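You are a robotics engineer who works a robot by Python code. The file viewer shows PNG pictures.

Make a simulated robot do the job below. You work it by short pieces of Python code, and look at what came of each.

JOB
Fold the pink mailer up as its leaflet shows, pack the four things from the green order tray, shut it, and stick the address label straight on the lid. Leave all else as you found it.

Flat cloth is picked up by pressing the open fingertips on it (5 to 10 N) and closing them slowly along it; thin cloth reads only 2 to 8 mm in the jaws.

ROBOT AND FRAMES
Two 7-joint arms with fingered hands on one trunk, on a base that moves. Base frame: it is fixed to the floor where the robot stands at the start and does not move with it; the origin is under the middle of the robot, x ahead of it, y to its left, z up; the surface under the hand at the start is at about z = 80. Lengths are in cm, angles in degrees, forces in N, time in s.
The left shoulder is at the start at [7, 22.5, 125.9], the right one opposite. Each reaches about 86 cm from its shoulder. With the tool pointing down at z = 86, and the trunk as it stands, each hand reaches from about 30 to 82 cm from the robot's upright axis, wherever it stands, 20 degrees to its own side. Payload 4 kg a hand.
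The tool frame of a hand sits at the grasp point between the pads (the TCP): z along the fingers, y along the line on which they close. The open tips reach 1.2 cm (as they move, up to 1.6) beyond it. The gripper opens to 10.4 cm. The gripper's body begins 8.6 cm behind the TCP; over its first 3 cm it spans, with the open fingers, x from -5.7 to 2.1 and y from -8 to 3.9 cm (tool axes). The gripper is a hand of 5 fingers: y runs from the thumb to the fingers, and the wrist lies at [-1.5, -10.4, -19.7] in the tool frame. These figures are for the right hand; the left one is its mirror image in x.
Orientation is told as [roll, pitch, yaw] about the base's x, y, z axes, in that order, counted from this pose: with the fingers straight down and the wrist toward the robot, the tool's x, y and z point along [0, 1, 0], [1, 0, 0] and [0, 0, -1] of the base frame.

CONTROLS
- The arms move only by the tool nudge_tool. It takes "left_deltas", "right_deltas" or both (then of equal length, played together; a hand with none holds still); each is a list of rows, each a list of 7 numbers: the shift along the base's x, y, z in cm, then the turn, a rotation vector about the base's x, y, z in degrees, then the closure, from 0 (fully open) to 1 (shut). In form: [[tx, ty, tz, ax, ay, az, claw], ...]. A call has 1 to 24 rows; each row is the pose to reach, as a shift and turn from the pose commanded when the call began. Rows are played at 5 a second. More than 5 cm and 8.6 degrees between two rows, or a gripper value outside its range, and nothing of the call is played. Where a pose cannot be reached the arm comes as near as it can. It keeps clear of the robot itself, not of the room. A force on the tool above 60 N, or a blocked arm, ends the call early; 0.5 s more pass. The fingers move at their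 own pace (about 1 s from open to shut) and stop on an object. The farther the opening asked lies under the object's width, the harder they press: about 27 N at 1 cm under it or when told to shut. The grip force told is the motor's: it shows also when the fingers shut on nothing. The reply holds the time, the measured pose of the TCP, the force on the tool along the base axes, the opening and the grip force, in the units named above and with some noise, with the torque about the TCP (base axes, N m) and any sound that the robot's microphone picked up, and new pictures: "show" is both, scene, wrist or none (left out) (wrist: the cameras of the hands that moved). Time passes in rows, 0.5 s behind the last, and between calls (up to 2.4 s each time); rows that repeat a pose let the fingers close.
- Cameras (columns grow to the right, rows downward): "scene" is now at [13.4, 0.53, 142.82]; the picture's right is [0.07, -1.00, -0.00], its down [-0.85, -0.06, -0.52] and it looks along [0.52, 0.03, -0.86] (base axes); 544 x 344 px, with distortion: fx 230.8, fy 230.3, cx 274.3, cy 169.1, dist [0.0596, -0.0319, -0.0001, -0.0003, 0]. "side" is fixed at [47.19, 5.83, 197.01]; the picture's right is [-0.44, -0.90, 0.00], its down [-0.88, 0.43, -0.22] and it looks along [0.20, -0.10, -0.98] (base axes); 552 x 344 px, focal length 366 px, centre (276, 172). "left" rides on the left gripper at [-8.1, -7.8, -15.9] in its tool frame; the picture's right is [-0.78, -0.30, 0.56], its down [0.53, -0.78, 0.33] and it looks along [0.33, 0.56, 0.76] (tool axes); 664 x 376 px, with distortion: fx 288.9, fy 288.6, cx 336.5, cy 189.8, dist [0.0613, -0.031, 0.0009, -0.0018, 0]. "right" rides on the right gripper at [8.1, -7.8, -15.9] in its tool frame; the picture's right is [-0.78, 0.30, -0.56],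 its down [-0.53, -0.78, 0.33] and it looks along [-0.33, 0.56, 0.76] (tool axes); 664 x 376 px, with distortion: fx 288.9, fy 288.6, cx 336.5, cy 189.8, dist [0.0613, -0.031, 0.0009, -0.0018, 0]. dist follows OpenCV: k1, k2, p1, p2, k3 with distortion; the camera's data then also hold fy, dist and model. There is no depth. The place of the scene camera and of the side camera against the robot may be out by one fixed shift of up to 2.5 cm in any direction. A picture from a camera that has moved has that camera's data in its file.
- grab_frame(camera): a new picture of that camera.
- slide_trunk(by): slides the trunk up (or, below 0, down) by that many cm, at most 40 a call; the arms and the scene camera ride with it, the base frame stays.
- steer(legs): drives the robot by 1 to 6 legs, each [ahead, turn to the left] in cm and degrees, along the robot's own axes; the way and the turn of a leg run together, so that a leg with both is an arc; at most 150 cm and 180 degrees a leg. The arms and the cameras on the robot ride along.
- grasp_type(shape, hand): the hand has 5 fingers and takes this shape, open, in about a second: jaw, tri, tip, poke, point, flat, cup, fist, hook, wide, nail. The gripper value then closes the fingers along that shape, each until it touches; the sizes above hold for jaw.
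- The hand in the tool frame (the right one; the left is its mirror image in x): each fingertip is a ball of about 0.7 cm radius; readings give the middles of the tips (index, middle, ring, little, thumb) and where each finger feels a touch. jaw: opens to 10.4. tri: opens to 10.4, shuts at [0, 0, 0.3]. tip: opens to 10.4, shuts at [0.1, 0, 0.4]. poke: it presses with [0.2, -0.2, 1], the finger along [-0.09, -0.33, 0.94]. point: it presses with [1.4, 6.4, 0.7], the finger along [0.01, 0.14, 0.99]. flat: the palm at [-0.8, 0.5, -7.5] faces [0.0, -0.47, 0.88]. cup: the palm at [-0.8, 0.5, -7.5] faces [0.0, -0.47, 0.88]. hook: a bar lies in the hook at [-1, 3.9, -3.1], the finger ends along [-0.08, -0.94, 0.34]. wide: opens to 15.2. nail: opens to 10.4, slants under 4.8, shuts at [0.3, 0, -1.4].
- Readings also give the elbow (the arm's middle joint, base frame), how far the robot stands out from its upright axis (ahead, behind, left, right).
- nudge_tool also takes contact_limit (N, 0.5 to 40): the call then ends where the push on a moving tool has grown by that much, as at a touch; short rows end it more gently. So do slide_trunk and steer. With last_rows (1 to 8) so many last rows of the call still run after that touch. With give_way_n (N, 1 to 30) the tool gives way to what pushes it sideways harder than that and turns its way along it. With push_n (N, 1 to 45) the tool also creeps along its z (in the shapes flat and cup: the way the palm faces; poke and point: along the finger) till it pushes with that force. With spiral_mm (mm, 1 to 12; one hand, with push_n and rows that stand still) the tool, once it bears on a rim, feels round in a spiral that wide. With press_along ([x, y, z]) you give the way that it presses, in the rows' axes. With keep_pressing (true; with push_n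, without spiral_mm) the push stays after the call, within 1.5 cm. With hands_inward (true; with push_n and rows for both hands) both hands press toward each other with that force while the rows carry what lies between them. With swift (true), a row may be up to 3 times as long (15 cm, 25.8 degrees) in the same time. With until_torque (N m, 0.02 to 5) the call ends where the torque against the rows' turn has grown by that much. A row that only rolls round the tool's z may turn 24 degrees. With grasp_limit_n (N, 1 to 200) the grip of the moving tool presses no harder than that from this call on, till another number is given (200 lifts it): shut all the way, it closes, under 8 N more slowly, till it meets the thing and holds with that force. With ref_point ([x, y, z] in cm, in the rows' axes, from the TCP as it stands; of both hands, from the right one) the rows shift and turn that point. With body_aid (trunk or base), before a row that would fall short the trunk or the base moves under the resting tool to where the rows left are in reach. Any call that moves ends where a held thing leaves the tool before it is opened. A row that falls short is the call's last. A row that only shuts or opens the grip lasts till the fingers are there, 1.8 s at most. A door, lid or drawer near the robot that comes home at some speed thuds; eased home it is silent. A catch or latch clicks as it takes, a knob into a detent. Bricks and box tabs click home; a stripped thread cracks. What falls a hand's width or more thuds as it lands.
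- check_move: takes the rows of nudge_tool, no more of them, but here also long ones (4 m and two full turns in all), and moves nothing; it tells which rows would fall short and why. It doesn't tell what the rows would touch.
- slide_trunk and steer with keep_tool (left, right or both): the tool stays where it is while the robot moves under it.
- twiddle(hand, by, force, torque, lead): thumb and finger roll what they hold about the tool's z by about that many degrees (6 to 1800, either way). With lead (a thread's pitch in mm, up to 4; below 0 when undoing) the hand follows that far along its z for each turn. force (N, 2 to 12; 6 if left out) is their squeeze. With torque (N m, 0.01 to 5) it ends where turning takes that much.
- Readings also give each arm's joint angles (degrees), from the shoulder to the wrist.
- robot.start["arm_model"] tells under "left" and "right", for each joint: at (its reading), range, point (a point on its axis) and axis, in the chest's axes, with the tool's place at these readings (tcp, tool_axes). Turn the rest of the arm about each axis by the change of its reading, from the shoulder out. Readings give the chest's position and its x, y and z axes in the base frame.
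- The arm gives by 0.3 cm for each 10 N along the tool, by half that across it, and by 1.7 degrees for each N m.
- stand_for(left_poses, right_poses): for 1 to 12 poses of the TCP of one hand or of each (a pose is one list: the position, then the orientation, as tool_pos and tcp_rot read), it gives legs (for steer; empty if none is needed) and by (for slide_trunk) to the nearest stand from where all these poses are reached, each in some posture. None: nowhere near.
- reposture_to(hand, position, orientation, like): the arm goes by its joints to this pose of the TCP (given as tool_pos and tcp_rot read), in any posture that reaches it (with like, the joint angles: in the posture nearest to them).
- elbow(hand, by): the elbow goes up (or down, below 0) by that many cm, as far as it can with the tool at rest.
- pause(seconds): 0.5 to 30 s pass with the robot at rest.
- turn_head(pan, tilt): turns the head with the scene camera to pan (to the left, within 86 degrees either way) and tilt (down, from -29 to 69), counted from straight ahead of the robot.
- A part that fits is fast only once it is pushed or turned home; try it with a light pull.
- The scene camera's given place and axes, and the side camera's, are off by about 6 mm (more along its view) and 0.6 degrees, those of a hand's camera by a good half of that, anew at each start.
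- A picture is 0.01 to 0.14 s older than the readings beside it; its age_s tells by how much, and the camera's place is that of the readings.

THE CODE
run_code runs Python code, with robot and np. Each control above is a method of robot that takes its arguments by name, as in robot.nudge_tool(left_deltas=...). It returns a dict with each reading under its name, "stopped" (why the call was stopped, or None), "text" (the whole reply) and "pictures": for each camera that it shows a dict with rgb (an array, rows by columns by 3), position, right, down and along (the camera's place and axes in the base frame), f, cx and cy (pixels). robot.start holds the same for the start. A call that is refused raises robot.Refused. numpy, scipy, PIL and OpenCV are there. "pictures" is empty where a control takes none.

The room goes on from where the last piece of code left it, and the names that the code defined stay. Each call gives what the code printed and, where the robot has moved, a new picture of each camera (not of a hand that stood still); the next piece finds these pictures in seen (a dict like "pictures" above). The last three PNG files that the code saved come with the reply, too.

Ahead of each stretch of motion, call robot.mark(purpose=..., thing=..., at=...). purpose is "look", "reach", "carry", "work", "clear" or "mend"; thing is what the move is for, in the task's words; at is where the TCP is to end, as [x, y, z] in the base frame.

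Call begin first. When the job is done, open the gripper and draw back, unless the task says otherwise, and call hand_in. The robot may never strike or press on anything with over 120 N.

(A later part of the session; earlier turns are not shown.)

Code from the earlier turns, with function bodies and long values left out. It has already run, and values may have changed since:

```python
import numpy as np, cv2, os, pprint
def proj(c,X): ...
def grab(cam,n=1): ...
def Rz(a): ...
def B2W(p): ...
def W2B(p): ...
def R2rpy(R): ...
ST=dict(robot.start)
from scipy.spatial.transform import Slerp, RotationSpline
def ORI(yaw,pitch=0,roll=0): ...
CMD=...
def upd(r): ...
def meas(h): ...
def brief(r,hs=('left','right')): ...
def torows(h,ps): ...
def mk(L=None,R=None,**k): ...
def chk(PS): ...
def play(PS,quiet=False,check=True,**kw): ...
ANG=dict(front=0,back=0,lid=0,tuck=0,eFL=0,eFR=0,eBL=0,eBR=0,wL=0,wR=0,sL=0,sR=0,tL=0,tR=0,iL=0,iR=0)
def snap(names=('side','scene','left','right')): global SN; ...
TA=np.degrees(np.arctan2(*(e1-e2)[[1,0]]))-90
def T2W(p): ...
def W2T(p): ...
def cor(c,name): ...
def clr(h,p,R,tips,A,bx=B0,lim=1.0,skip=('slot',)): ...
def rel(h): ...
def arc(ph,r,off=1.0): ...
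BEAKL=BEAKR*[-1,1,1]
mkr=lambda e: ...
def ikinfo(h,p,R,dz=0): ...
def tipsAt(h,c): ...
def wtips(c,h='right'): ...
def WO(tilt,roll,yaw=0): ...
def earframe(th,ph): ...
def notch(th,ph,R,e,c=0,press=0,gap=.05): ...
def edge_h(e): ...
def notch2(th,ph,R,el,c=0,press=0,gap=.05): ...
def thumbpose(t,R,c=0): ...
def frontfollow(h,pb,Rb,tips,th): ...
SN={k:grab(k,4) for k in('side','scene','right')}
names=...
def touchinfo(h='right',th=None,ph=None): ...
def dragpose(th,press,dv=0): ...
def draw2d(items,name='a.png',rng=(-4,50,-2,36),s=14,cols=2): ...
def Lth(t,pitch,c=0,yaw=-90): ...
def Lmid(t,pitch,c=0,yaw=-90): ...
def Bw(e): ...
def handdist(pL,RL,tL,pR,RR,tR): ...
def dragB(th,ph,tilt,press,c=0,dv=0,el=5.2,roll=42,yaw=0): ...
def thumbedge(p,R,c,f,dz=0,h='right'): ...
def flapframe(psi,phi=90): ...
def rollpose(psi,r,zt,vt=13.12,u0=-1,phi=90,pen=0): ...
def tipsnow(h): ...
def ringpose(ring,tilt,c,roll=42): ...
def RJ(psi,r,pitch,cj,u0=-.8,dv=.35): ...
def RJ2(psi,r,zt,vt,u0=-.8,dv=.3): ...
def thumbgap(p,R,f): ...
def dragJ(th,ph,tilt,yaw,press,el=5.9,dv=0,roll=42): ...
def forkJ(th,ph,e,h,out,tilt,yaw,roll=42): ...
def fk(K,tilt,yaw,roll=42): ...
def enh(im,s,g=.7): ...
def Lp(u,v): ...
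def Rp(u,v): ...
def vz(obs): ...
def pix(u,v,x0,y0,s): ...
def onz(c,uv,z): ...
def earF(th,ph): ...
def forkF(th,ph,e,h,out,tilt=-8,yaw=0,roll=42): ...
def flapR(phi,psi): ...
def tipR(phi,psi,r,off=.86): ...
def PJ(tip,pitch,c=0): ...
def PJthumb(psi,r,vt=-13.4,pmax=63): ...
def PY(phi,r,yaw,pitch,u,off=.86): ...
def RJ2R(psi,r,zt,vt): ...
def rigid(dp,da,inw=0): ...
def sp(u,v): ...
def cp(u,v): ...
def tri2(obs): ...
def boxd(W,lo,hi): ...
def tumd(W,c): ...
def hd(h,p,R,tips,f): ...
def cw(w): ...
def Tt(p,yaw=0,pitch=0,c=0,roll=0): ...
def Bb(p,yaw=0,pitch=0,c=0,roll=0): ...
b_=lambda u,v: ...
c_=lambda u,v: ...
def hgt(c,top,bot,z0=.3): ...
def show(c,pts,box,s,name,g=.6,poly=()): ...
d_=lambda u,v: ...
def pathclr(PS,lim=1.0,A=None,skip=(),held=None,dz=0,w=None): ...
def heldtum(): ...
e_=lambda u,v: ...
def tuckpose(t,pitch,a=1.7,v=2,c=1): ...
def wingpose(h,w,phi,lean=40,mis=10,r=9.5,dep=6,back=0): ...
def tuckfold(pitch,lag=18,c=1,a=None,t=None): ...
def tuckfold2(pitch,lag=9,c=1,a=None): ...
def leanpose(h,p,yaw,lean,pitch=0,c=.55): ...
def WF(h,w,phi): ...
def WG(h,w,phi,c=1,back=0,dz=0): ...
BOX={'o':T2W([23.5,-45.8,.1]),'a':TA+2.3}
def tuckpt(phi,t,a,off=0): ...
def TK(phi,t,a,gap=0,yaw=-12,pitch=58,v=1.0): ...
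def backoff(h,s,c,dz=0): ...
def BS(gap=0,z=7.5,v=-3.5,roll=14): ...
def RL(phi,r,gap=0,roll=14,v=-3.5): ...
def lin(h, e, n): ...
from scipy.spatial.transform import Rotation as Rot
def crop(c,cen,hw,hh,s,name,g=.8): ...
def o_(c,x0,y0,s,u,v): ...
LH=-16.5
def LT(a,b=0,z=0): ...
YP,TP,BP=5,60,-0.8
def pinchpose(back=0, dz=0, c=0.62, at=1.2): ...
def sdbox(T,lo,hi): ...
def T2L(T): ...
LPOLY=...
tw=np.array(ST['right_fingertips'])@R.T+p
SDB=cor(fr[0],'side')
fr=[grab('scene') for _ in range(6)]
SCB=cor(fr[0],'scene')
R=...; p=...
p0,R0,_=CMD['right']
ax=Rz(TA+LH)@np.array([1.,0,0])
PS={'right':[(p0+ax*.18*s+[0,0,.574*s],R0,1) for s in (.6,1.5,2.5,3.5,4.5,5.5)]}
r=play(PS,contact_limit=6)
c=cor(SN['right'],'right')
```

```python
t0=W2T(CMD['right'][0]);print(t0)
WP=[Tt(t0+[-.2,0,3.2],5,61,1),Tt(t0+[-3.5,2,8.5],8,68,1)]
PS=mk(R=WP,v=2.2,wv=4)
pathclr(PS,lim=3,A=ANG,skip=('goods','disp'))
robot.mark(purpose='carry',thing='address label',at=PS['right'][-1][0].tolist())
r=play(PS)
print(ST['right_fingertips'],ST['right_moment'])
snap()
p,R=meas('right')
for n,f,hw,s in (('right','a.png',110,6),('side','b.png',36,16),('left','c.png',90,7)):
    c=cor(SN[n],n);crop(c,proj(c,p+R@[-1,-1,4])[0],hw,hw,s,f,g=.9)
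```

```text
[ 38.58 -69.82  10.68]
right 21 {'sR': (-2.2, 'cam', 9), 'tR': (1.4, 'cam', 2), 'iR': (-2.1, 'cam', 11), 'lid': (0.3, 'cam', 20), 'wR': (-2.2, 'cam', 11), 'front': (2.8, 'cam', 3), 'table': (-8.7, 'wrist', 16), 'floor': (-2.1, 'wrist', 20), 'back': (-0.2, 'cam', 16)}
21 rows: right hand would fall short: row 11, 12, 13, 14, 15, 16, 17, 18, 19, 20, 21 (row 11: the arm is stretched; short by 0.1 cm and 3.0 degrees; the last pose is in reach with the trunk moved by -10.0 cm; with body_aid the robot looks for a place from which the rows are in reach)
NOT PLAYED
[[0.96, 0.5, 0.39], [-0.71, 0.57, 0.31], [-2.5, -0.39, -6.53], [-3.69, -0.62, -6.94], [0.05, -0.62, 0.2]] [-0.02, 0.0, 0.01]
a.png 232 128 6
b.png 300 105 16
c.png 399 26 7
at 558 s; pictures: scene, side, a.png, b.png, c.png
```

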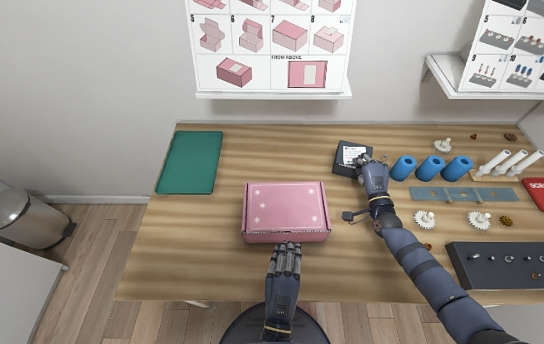

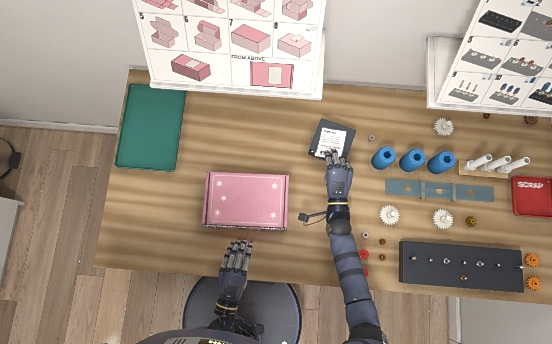

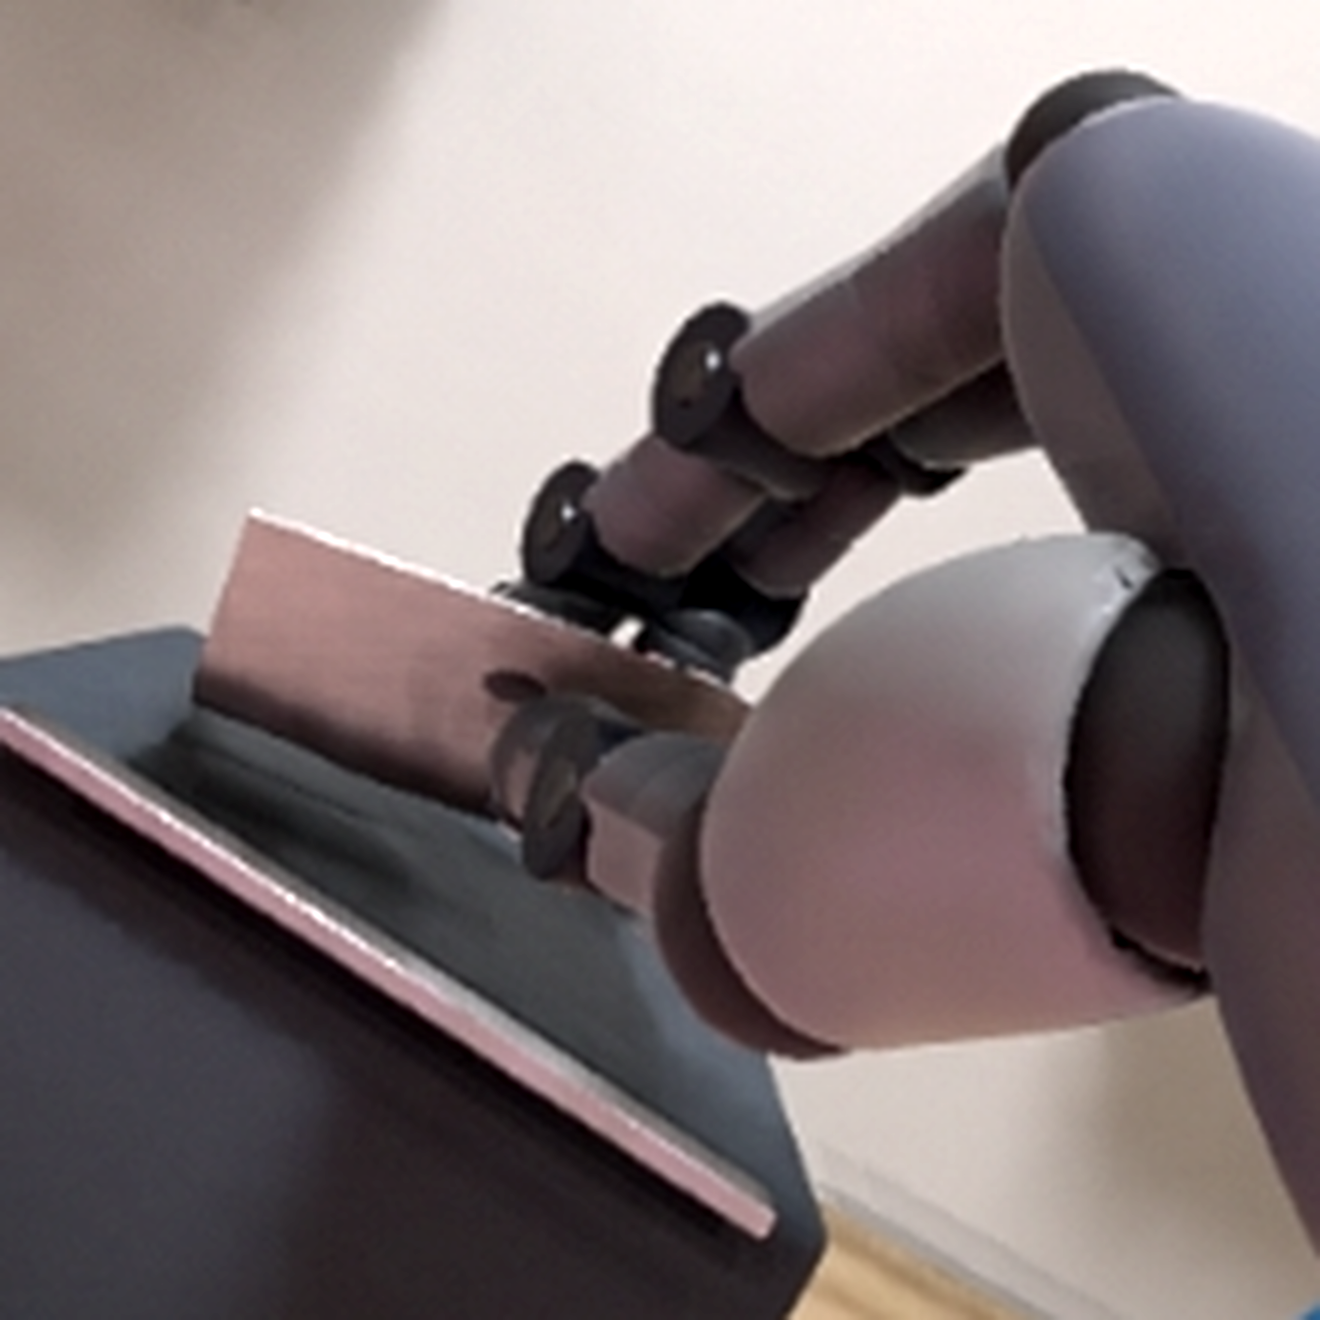

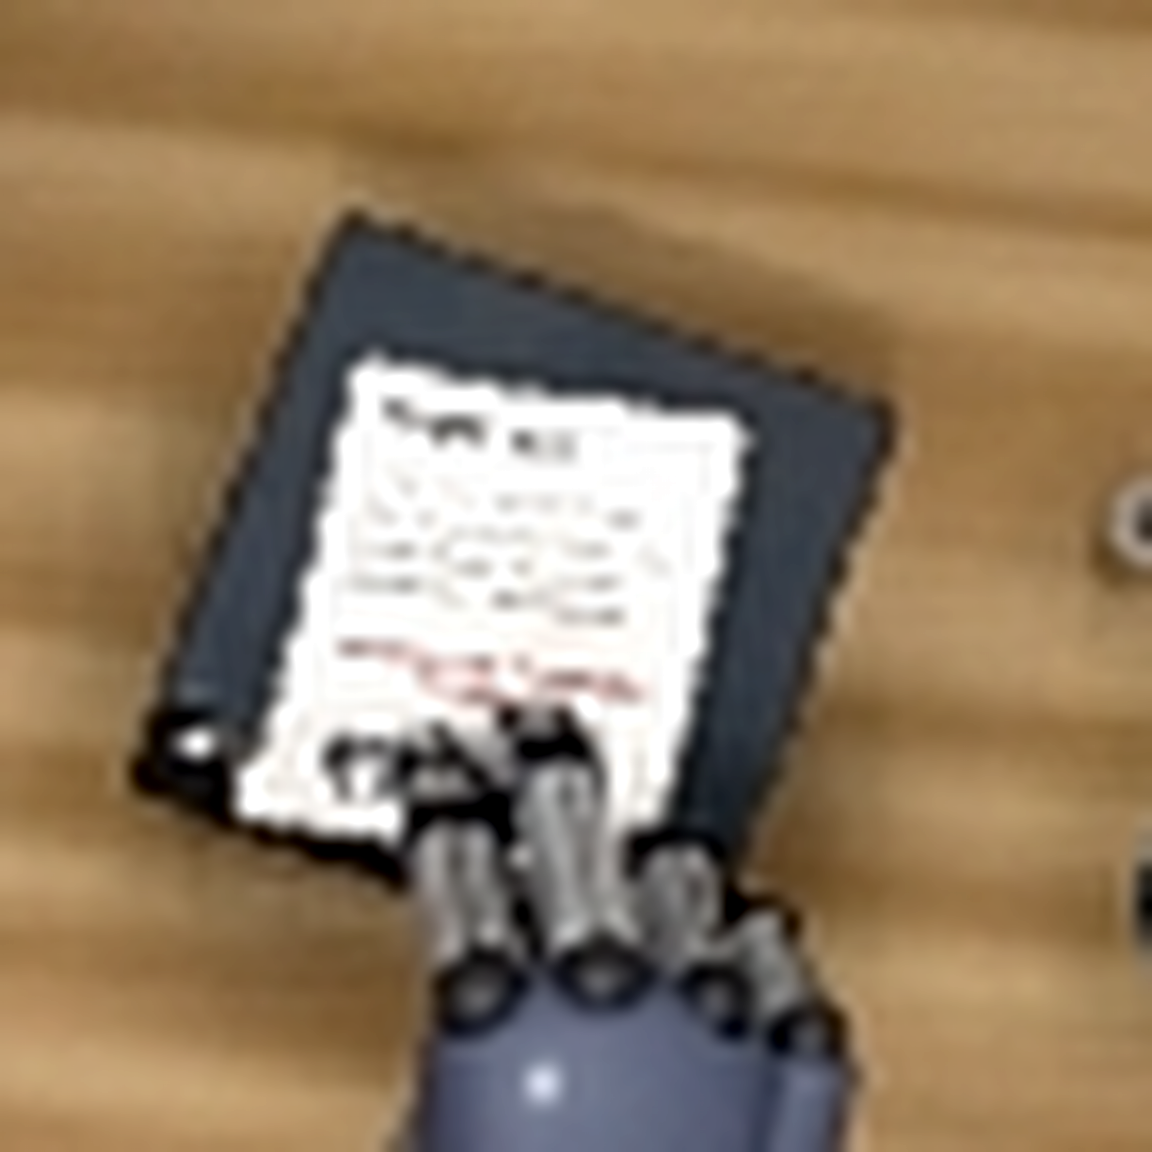

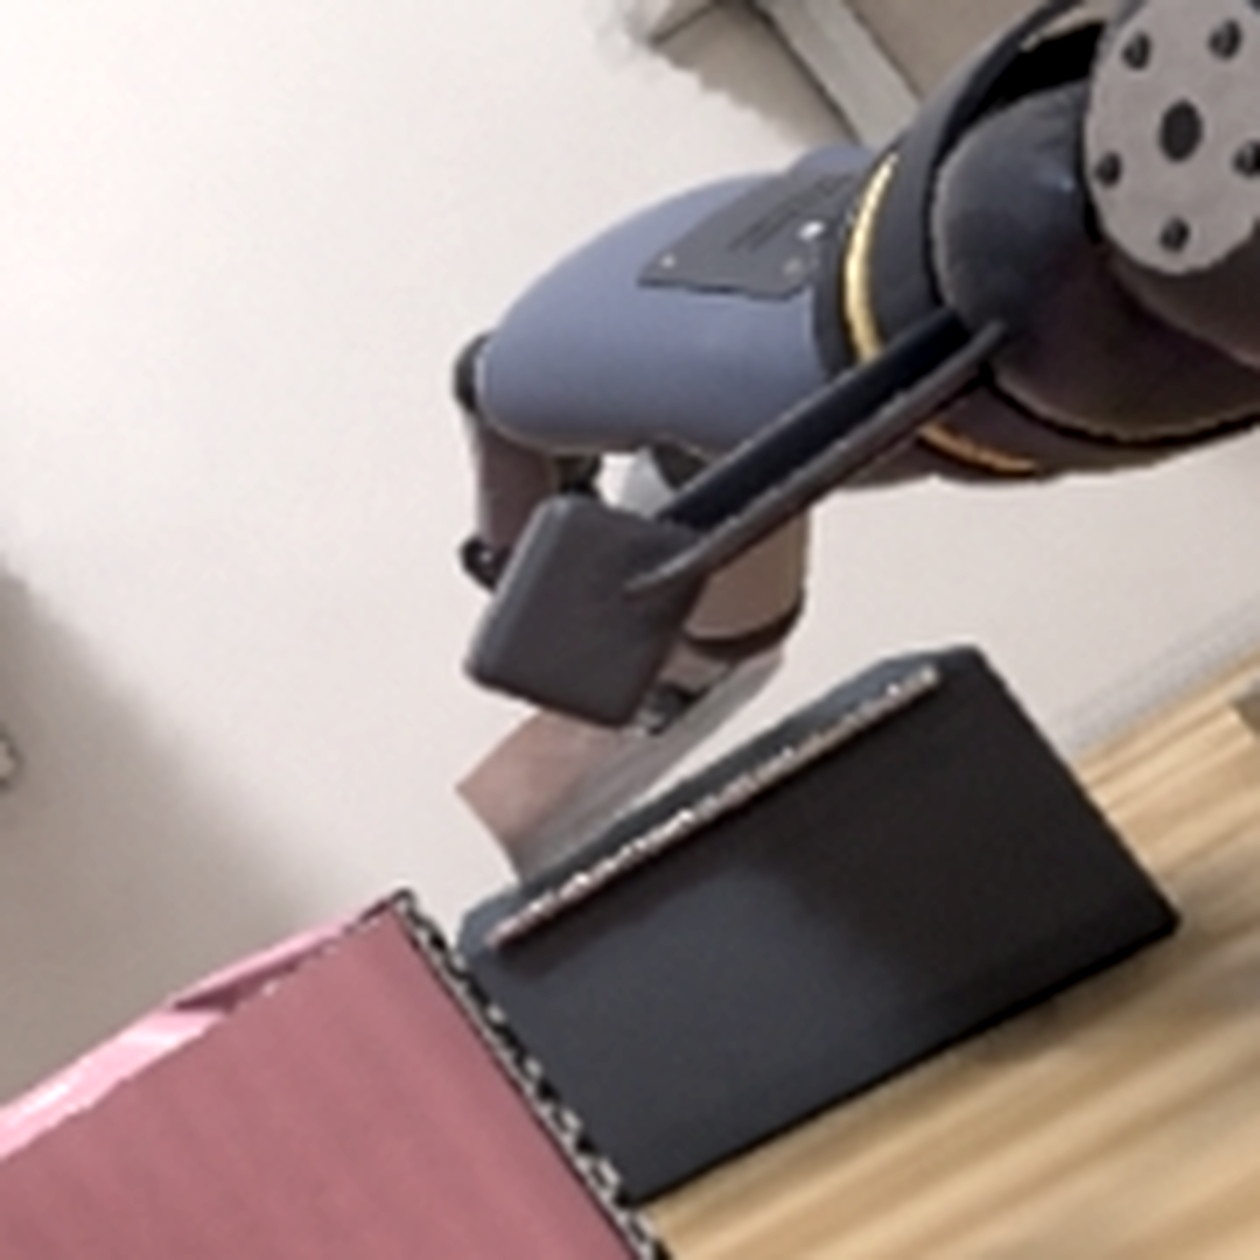

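```python
import types
used={}
for n,f in list(globals().items()):
    if isinstance(f,types.FunctionType) and f.__globals__ is globals():
        def names(co):
            s=set(co.co_names)
            for k in co.co_consts:
                if isinstance(k,types.CodeType): s|=names(k)
            return s
        for g in names(f.__code__)&{'R0','p0','ax','t0','RP','TP','BP','YP','LH','LF','LT','X','WP','PL','PR','LC','OBS','S4','P_','A','M','W','R','p','c','c2','im','fr','tw','T','lin','crop','seq','Lk','pL','RLb'}: used.setdefault(g,[]).append(n)
print(used)
```

```text
{'T': ['B2W', 'R2rpy', 'ik', 'tipsW', 'dense', 'torows', 'panels', 'T2W', 'allik', 'toChest', 'drawhand', 'clr', 'behind', 'RL', 'wallang', 'earang', 'tabclr', 'sideang', 'notch', 'notch2', 'frontfollow', 'draw2d', 'handdist', 'thumbedge', 'tipsnow', 'thumbgap', 'PY', 'hd', 'pathclr', 'heldtum'], 'R0': ['rpy2R', 'R2rpy', 'ORI', 'WO'], 'OBS': ['clear2d'], 'RP': ['pinchpose'], 'LT': ['pinchpose'], 'YP': ['pinchpose'], 'BP': ['pinchpose'], 'PR': ['lin'], 'PL': ['lin'], 'LH': ['LT', 'T2L'], 'LF': ['LT', 'T2L']}
at 558 s; pictures: none, as the robot has not moved
```

```python
R0=np.array([[0.,1,0],[1,0,0],[0,0,-1]])
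assert np.allclose(ORI(TA+5,60),CMD['right'][1],atol=1e-6)
assert np.degrees(Rot.from_matrix(meas('right')[1]@CMD['right'][1].T).magnitude())<1
WP=[Tt(t0+[-.2,0,3.2],5,61,1),Tt(t0+[-3.5,2,8.5],8,68,1)]
PS=mk(R=WP,v=2.2,wv=4)
pathclr(PS,lim=3,A=ANG,skip=('goods','disp'))
assert len(PS['right'])<9
robot.mark(purpose='carry',thing='address label',at=PS['right'][-1][0].tolist())
r=play(PS)
print(ST['right_fingertips'],ST['right_moment'])
snap()
p,R=meas('right')
for n,f,hw,s in (('right','a.png',110,6),('side','b.png',36,16),('left','c.png',90,7)):
    c=cor(SN[n],n);crop(c,proj(c,p+R@[-1,-1,4])[0],hw,hw,s,f,g=.9)
```

```text
right 6 {}
6 rows: every row is in reach
 > right_touch: [[0.84, -0.03, 0.29], [-0.94, 0.09, 0.2], -, -, [-0.05, 0.08, 0.29]]
 > right joints allow a turn about the tool's z of: [50.0, -130.0]
right pos [64.72, -18.76, 99.38] B [ 10.7 -22.5  19.3] rot [-0.2, -68.1, -22.4] F [-0.4, 0.2, -0.6] w 0.05 g 7.2 q [-6, 29, -18, 94, 46, 28, -21]
[[0.96, 0.5, 0.39], [-0.71, 0.57, 0.31], [-2.5, -0.39, -6.53], [-3.69, -0.62, -6.94], [0.05, -0.62, 0.2]] [0.02, -0.01, 0.02]
a.png 200 161 6
b.png 292 112 16
c.png 367 4 7
at 559 s; pictures: scene, right, side, a.png, b.png, c.png
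```

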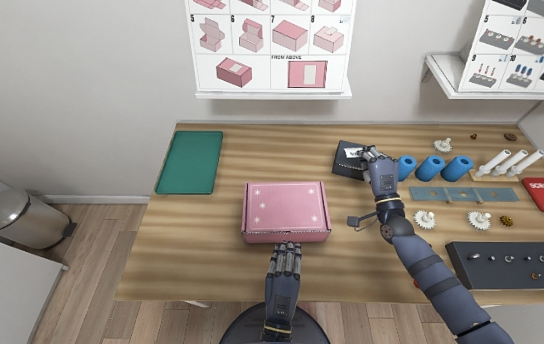

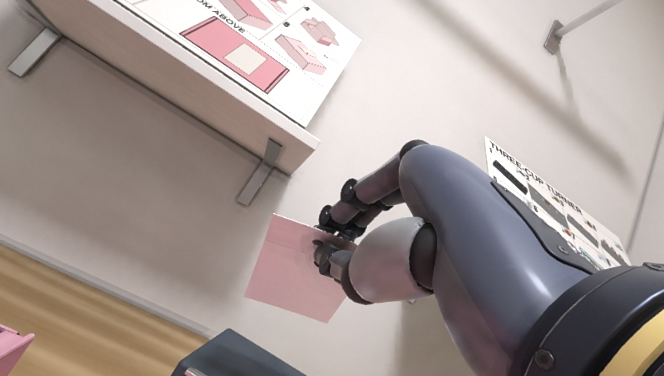

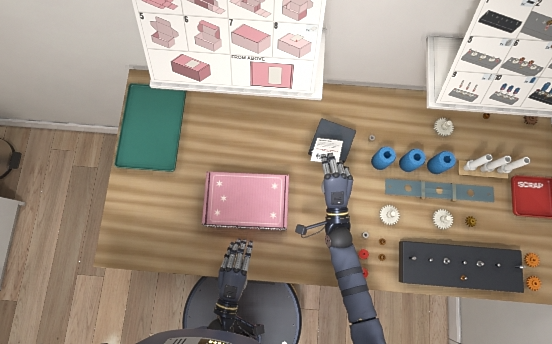

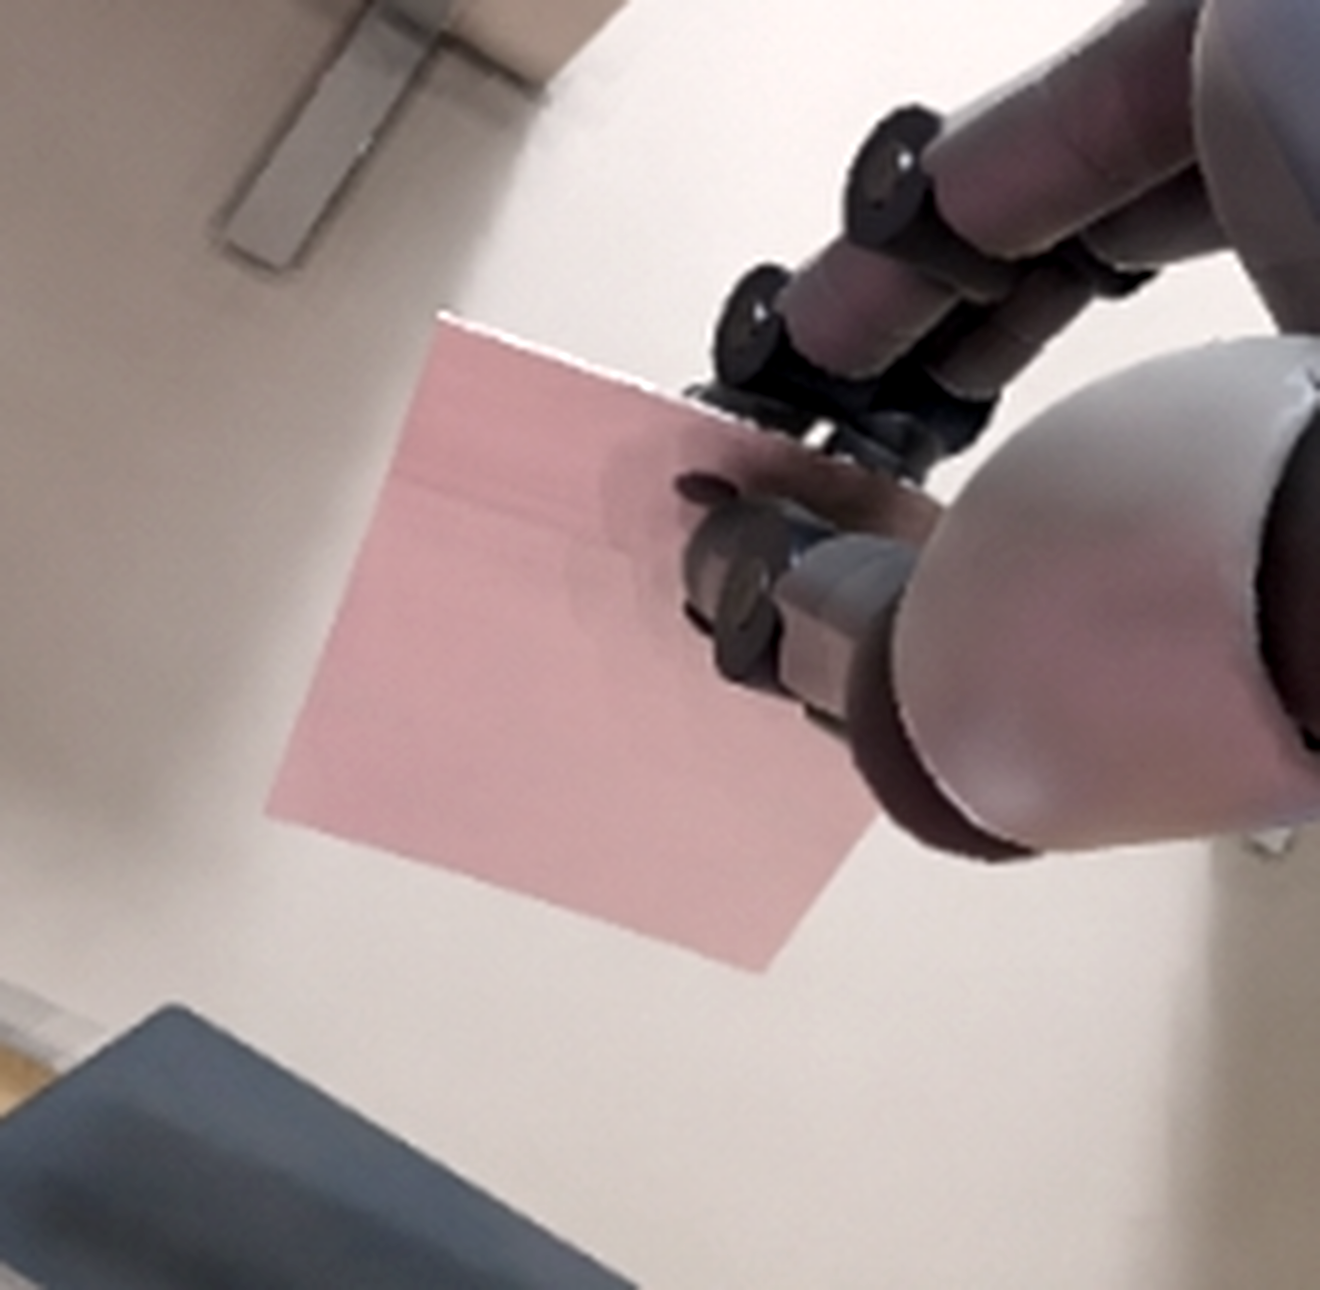

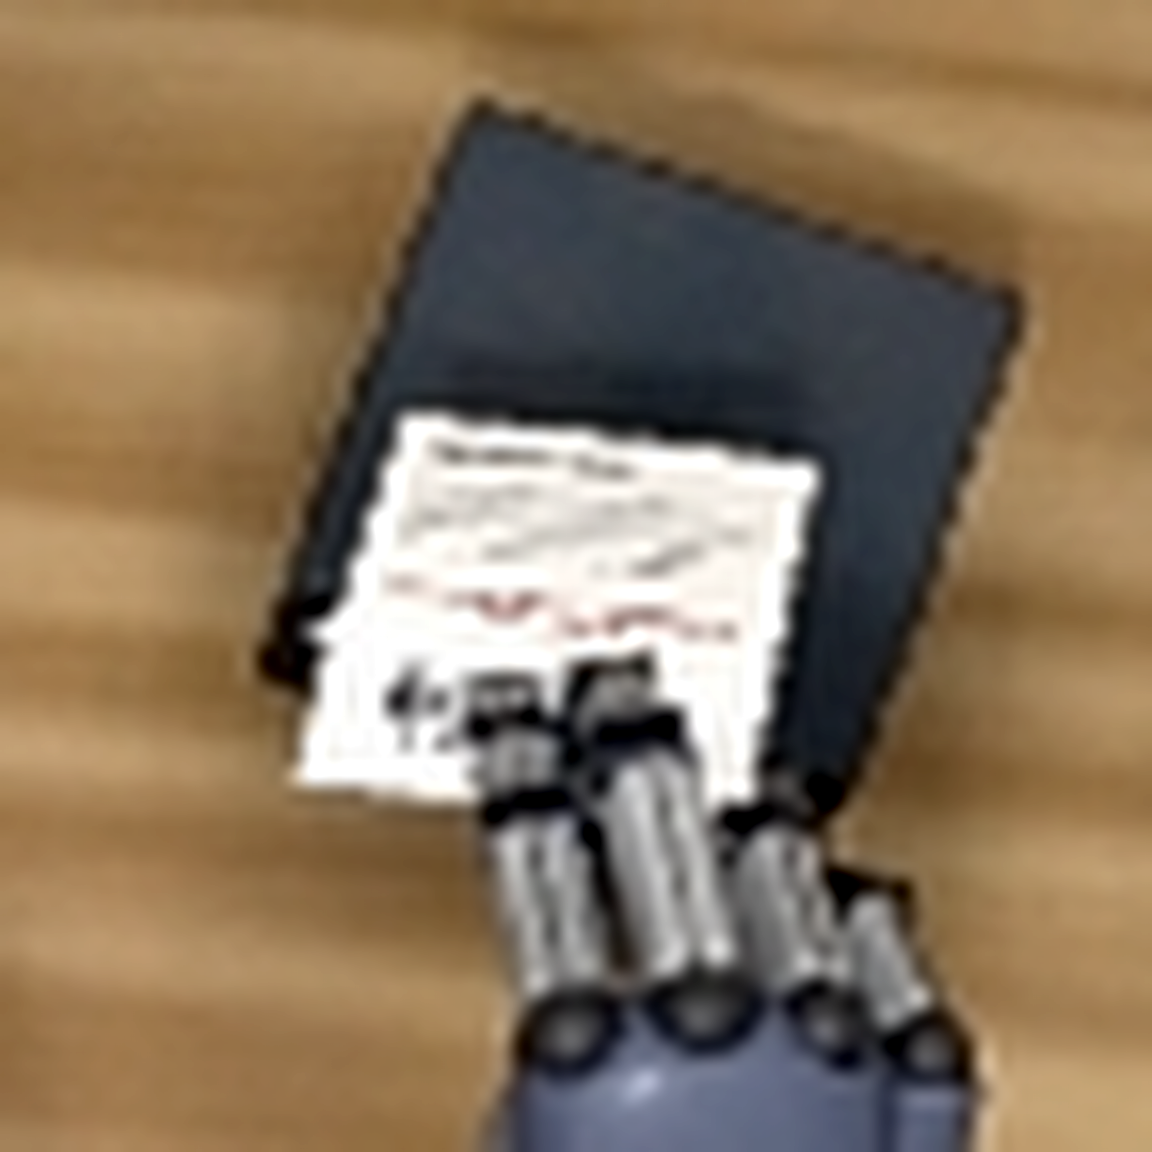

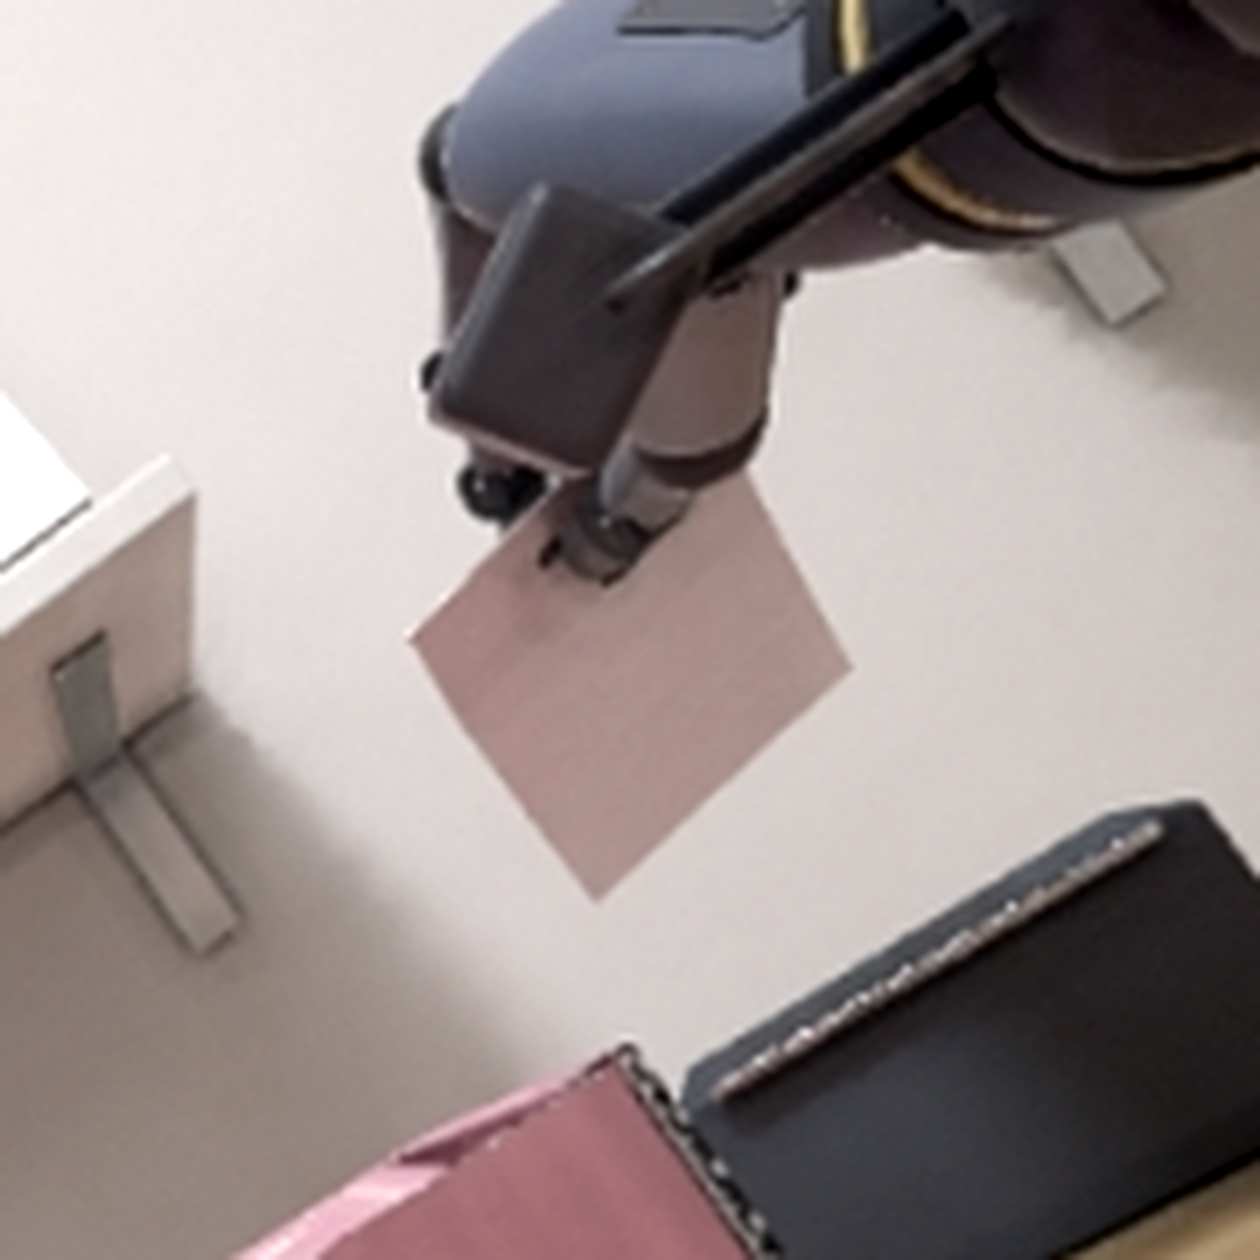

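```python
cR,cL,cS=cor(SN['right'],'right'),cor(SN['left'],'left'),cor(SN['side'],'side')
ob={'FL':[o_(cR,200,161,6,441,316),o_(cL,367,4,7,411,638),o_(cS,292,112,16,295,785)],
    'BL':[o_(cR,200,161,6,265,812),o_(cL,367,4,7,597,903),o_(cS,292,112,16,402,410)],
    'BR':[o_(cR,200,161,6,763,975),o_(cL,367,4,7,853,667),o_(cS,292,112,16,820,460)]}
pH,RH=meas('right');HC={}
for k,o in ob.items():
    X,e=tri2(o);HC[k]=X;print(k,W2T(X).round(2),e,'tool',((X-pH)@RH).round(2))
def dirs(d): 
    d=Rz(-TA)@d;return np.linalg.norm(d).round(2),'head',np.degrees(np.arctan2(d[1],d[0])).round(1),'elev',np.degrees(np.arcsin(d[2]/np.linalg.norm(d))).round(1)
print(dirs(HC['BL']-HC['FL']),dirs(HC['BL']-HC['BR']))
Bt=(HC['BL']-HC['BR'])@RH;Bt/=np.linalg.norm(Bt);print('B tool',Bt.round(3),'dot',((HC['BL']-HC['FL'])@RH@Bt).round(2))
# lid stars
stS=[(342,300),(1113,338),(313,710),(1096,747)];stC=[(327,258),(1081,243),(320,642),(1128,625)]
def lidz(u): return 10.34-(8.13-u)*.07
STAR=[]
for a,b,u in zip(stS,stC,(4.5,4.5,-4,-4)):
    s_=W2B(onz(SDB,pix(*a,195,162,14),lidz(u)+.1));c_=W2B(onz(SCB,pix(*b,234,174,14),lidz(u)+.1));STAR.append((s_,c_));print(s_.round(2),c_.round(2))
for i in (0,1):
    S=np.array([s[i] for s in STAR]);d1=S[0]-S[1]+S[2]-S[3];d2=S[0]-S[2]+S[1]-S[3]
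    print(S.mean(0).round(2),np.degrees(np.arctan2(d1[1],d1[0]))-90,np.degrees(np.arctan2(d2[1],d2[0])))
```

```text
FL [ 33.92 -63.29  19.06] [0.06 0.04 0.05] tool [ 4.63 -0.48 -0.37]
BL [ 42.98 -65.45  12.51] [0.08 0.08 0.14] tool [ 1.27 -3.33 10.13]
BR [ 42.2  -72.91  13.79] [0.09 0.08 0.02] tool [-6.02 -2.81  8.  ]
(np.float64(11.39), 'head', np.float64(-13.4), 'elev', np.float64(-35.2)) (np.float64(7.61), 'head', np.float64(84.1), 'elev', np.float64(-9.7))
B tool [ 0.96 -0.07  0.28] dot -0.08
[ 4.14  8.25 10.09] [ 3.82  8.14 10.09]
[ 3.95 -8.11 10.09] [ 3.61 -8.15 10.09]
[-4.49  8.33  9.49] [-4.69  8.25  9.49]
[-4.64 -8.09  9.49] [-4.9  -8.08  9.49]
[-0.26  0.1   9.79] -0.6098153003866997 -0.3356352269067249
[-0.54  0.04  9.79] -0.7507085215011529 -0.606811605769689
at 559 s; pictures: none, as the robot has not moved
```

```python
BOX['a']=BOX['a']-0.6
HT={k:(v-pH)@RH for k,v in HC.items()}
FEt=(HT['BL']+HT['BR'])/2;NEt=HT['FL']-3.81*Bt
At=FEt-NEt;At-=Bt*(At@Bt);At/=np.linalg.norm(At);Nt=np.cross(At,Bt)
A1t=np.cos(np.radians(8))*At+np.sin(np.radians(8))*Nt;H1t=NEt+2.86*A1t
def labR(tau,yaw=0):
    t=np.radians(tau);M=np.array([[np.cos(t),0,-np.sin(t)],[0,1,0],[np.sin(t),0,np.cos(t)]]).T
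    return Rz(yaw)@M@np.array([At,Bt,Nt])
def labP(pt,at,tau,yaw=0,c=1):
    Rl=labR(tau,yaw);return np.array(at,float)-Rl@pt,Rl,c
UF,VLB=5.55,-1.75
TRIC=np.array(ST['right_fingertips'])
for tau in (34,38,42):
    for nm,e in (('touch',labP(FEt,[UF,VLB,10.25],tau)),('down',labP(H1t,[UF-8.25,VLB,12.0],tau))):
        pw,Rw,_=Bw([e])[0]
        print(tau,nm,e[0].round(2),'H1',(e[0]+e[1]@H1t).round(2),np.round(R2rpy(e[1]),1),clr('right',pw,Rw,TRIC,ANG,bx=BOX,lim=2.5,skip=('slot','e','i','w','tuck','floor')))
print(BEAKL)
```

```text
34 touch [-2.27 -2.23 16.24] H1 [-1.32 -1.67 15.36] [ 27.3 -70.2 -11.6] {}
34 down [-3.65 -2.3  12.88] H1 [-2.7  -1.75 12.  ] [ 27.3 -70.2 -11.6] {'front': (0.9, 'thumb'), 'lid': (2.0, 'thumb')}
38 touch [-1.83 -2.23 16.77] H1 [-0.95 -1.67 15.83] [ 25.3 -66.3  -9.8] {}
38 down [-3.59 -2.3  12.94] H1 [-2.7  -1.75 12.  ] [ 25.3 -66.3  -9.8] {'front': (1.3, 'thumb'), 'lid': (2.1, 'thumb')}
42 touch [-1.36 -2.23 17.27] H1 [-0.54 -1.67 16.27] [ 23.8 -62.3  -8.5] {}
42 down [-3.52 -2.3  13.  ] H1 [-2.7  -1.75 12.  ] [ 23.8 -62.3  -8.5] {'front': (1.7, 'thumb'), 'lid': (2.2, 'thumb')}
[[-0.61  0.08  0.27]
 [ 0.95  0.32  0.37]
 [ 2.79  0.41 -0.03]
 [ 4.09  0.55 -1.2 ]
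 [ 0.19 -0.13  0.12]]
at 559 s; pictures: none, as the robot has not moved
```

```python
TAU=36
hov=Bw([labP(FEt,[UF,VLB,12.3],TAU)])[0]
pm=W2B(CMD['right'][0])*.5+W2B(hov[0])*.5+[0,0,1.2]
Rm=Slerp([0,1],Rot.from_matrix([CMD['right'][1],hov[1]]))(.5).as_matrix()
PRr=mk(R=[(B2W(pm),Rm,1),hov],v=3.2,wv=4)['right']
LY,LPi=-50,5
PLl=mk(L=[Bb([-14,3.5,16.5],-24,44,.6),Bb([-5,8,20],-40,22,1),Bb([4.5,7,15.5],LY,LPi,1)],v=4,wv=7.5)['left']
print(len(PRr),len(PLl))
dl=max(4,len(PLl)-len(PRr))
PRr=[tuple(CMD['right'])]*dl+PRr;PLl=PLl+[PLl[-1]]*(len(PRr)-len(PLl))
PS={'left':PLl,'right':PRr}
print([handdist(a[0],a[1],tipsAt('left',a[2]),b[0],b[1],TRIC) for a,b in zip(PLl,PRr)])
pathclr(PS,lim=2.5,A=ANG,skip=('goods',))
print(min(W2B(p+R@HT[k])[2] for p,R,c in PRr for k in ('BL','BR')))
chk(PS)
```

```text
9 11
[(np.float64(13.1), 'index', 'cam'), (np.float64(14.5), 'index', 'cam'), (np.float64(15.6), 'index', 'cam'), (np.float64(16.3), 'index', 'cam'), (np.float64(16.0), 'index', 'cam'), (np.float64(15.6), 'index', 'cam'), (np.float64(16.1), 'index', 'cam'), (np.float64(17.0), 'index', 'cam'), (np.float64(13.4), 'index', 'index'), (np.float64(10.2), 'index', 'index'), (np.float64(8.4), 'index', 'index'), (np.float64(7.7), 'index', 'index'), (np.float64(7.6), 'index', 'index')]
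left 13 {}
right 13 {}
12.196729202056815
13 rows: left hand would fall short: row 9, 10, 11, 12, 13 (row 9: joint 3, 5 at its end (1 is at the shoulder); short by 3.8 cm and 7.0 degrees; another posture of the arm reaches the last pose; with body_aid the robot looks for a place from which the rows are in reach)
at 559 s; pictures: scene, side
```

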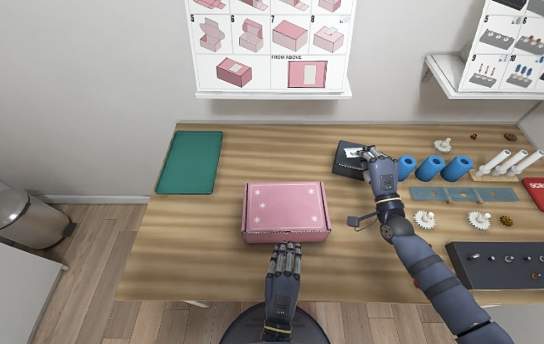

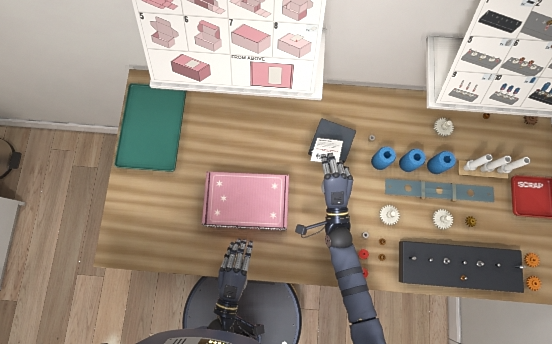

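```python
def okL(wps,**k):
    ps=mk(L=wps,**k)['left'];N=len(ps);idx=list(range(N)) if N<=24 else [int(round(i)) for i in np.linspace(0,N-1,24)]
    t=robot.check_move(left_deltas=torows('left',[ps[i] for i in idx]))['text'].split('\n')[0];return N,t[:150]
for (y1,p1),(y2,p2),(y3,p3) in [((-35,48),(-55,32),(-65,12)),((-30,50),(-45,35),(-55,25)),((-25,50),(-35,38),(-45,30)),((-8,44),(-10,22),(-40,5)),((-18,44),(-28,24),(-45,8)),((-30,46),(-48,26),(-55,8)),((-35,50),(-60,36),(-75,20))]:
    w=[Bb([-14,3.5,16.5],y1,p1,.6),Bb([-5,8,20],y2,p2,1),Bb([4.5,7,15.5],y3,p3,1),Bb([4.3,-1.8,11.5],y3,p3,1),Bb([-5.3,-1.8,10.7],y3,p3,1)]
    print((y1,p1),(y2,p2),(y3,p3),okL(w,v=4,wv=7.5))
```

```text
(-35, 48) (-55, 32) (-65, 12) (17, 'every row is in reach')
(-30, 50) (-45, 35) (-55, 25) (15, 'every row is in reach')
(-25, 50) (-35, 38) (-45, 30) (14, 'every row is in reach')
(-8, 44) (-10, 22) (-40, 5) (16, 'left hand would fall short: row 7, 8, 9, 10, 11, 12, 13, 14, 15, 16 (row 7: joint 5 at its end (1 is at the shoulder); short by 1.4 cm and 4.0 degrees')
(-18, 44) (-28, 24) (-45, 8) (15, 'left hand would fall short: row 6, 7, 8, 9, 10, 11, 12, 13, 14, 15 (row 6: joint 5 at its end (1 is at the shoulder); short by 0.8 cm and 2.0 degrees;')
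(-30, 46) (-48, 26) (-55, 8) (16, 'left hand would fall short: row 13, 14, 15, 16 (row 13: joint 3, 5 at its end (1 is at the shoulder); short by 1.4 cm and 1.0 degrees; another posture')
(-35, 50) (-60, 36) (-75, 20) (17, 'every row is in reach')
at 559 s; pictures: scene, side
```

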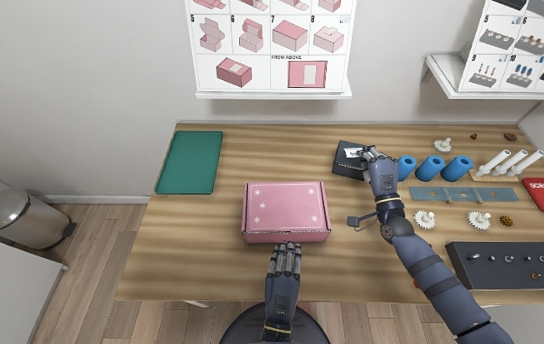

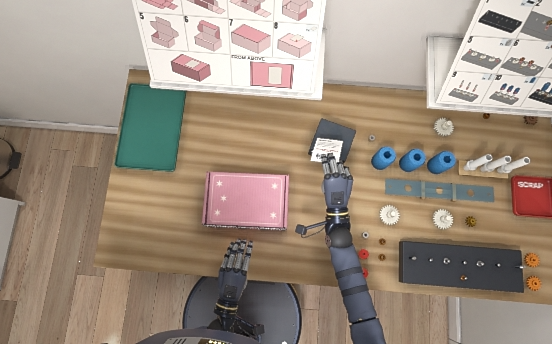

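```python
LY,LPi=-68,14
wl=[Bb([-14,3.5,16.5],-35,49,.6),Bb([-5,8,19],-57,33,1),Bb([4.3,6.5,15],LY,LPi,1)]
print(okL(wl+[Bb([4.3,-1.8,11.5],LY,LPi,1),Bb([-5.3,-1.8,10.7],LY,LPi,1),Bb([-5.3,-4.8,10.7],LY,LPi,1)],v=4,wv=7.5))
PLl=mk(L=wl,v=4,wv=7.5)['left']
PRr=mk(R=[(B2W(pm),Rm,1),hov],v=3.2,wv=4)['right']
dl=max(4,len(PLl)-len(PRr))
PRr=[tuple(CMD['right'])]*dl+PRr;PLl=PLl+[PLl[-1]]*(len(PRr)-len(PLl))
PS={'left':PLl,'right':PRr}
dmin=min(handdist(a[0],a[1],tipsAt('left',a[2]),b[0],b[1],TRIC) for a,b in zip(PLl,PRr));print(dmin)
pathclr(PS,lim=2.5,A=ANG,skip=('goods',))
assert dmin[0]>4
robot.mark(purpose='carry',thing='address label',at=hov[0].tolist())
r=play(PS)
snap()
def labpoly():
    p,R=meas('right');return np.array([p+R@x for x in (NEt+3.81*Bt,H1t+3.81*Bt,HT['BL'],HT['BR'],H1t-3.81*Bt,NEt-3.81*Bt)])
TGT=np.array([B2W(np.array([u,VLB+b,lidz(u)])) for u,b in [(UF-11.43,3.81),(UF,3.81),(UF,-3.81),(UF-11.43,-3.81)]])
show(cor(SN['side'],'side'),[],np.array([200,160,296,240]),14,'a.png',poly=[labpoly(),TGT],g=1)
c=cor(SN['left'],'left');uv=proj(c,B2W(np.array([0,-1.75,12])))[0].astype(int);bl=np.array([max(0,uv[0]-110),max(0,uv[1]-100),uv[0]+110,min(376,uv[1]+100)]);print(bl)
show(c,[],bl,6,'b.png',poly=[labpoly(),TGT],g=.9)
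show(cor(SN['right'],'right'),[],np.array([200,161,420,376]),6,'c.png',poly=[labpoly(),TGT],g=.9)
```

```text
(17, 'every row is in reach')
(np.float64(6.6), 'index', 'index')
left 13 {}
right 13 {}
13 rows: every row is in reach
 > right_touch: [[0.83, -0.16, 0.32], [-0.99, 0.07, 0.36], -, -, [0.03, -0.05, 0.36]]
 > left joints allow a turn about the tool's z of: [170.0, -30.0]
 > right joints allow a turn about the tool's z of: [40.0, -270.0]
left pos [72.65, 9.67, 95.08] B [ 4.2  6.4 15. ] rot [0.4, -14.4, -96.9] F [-0.8, 0.3, 0.4] w 0.01 g 27.2 q [88, 34, -129, 101, 165, 4, -84]
right pos [63.26, 4.88, 98.87] B [-1.7 -2.3 18.8] rot [26.2, -68.1, -39.5] F [0.6, -0.4, 0.5] w 0.0 g 6.9 q [-20, 14, -32, 104, 40, 35, -30]
[308  55 528 255]
at 563 s; pictures: scene, right, left, side, a.png, b.png, c.png
```

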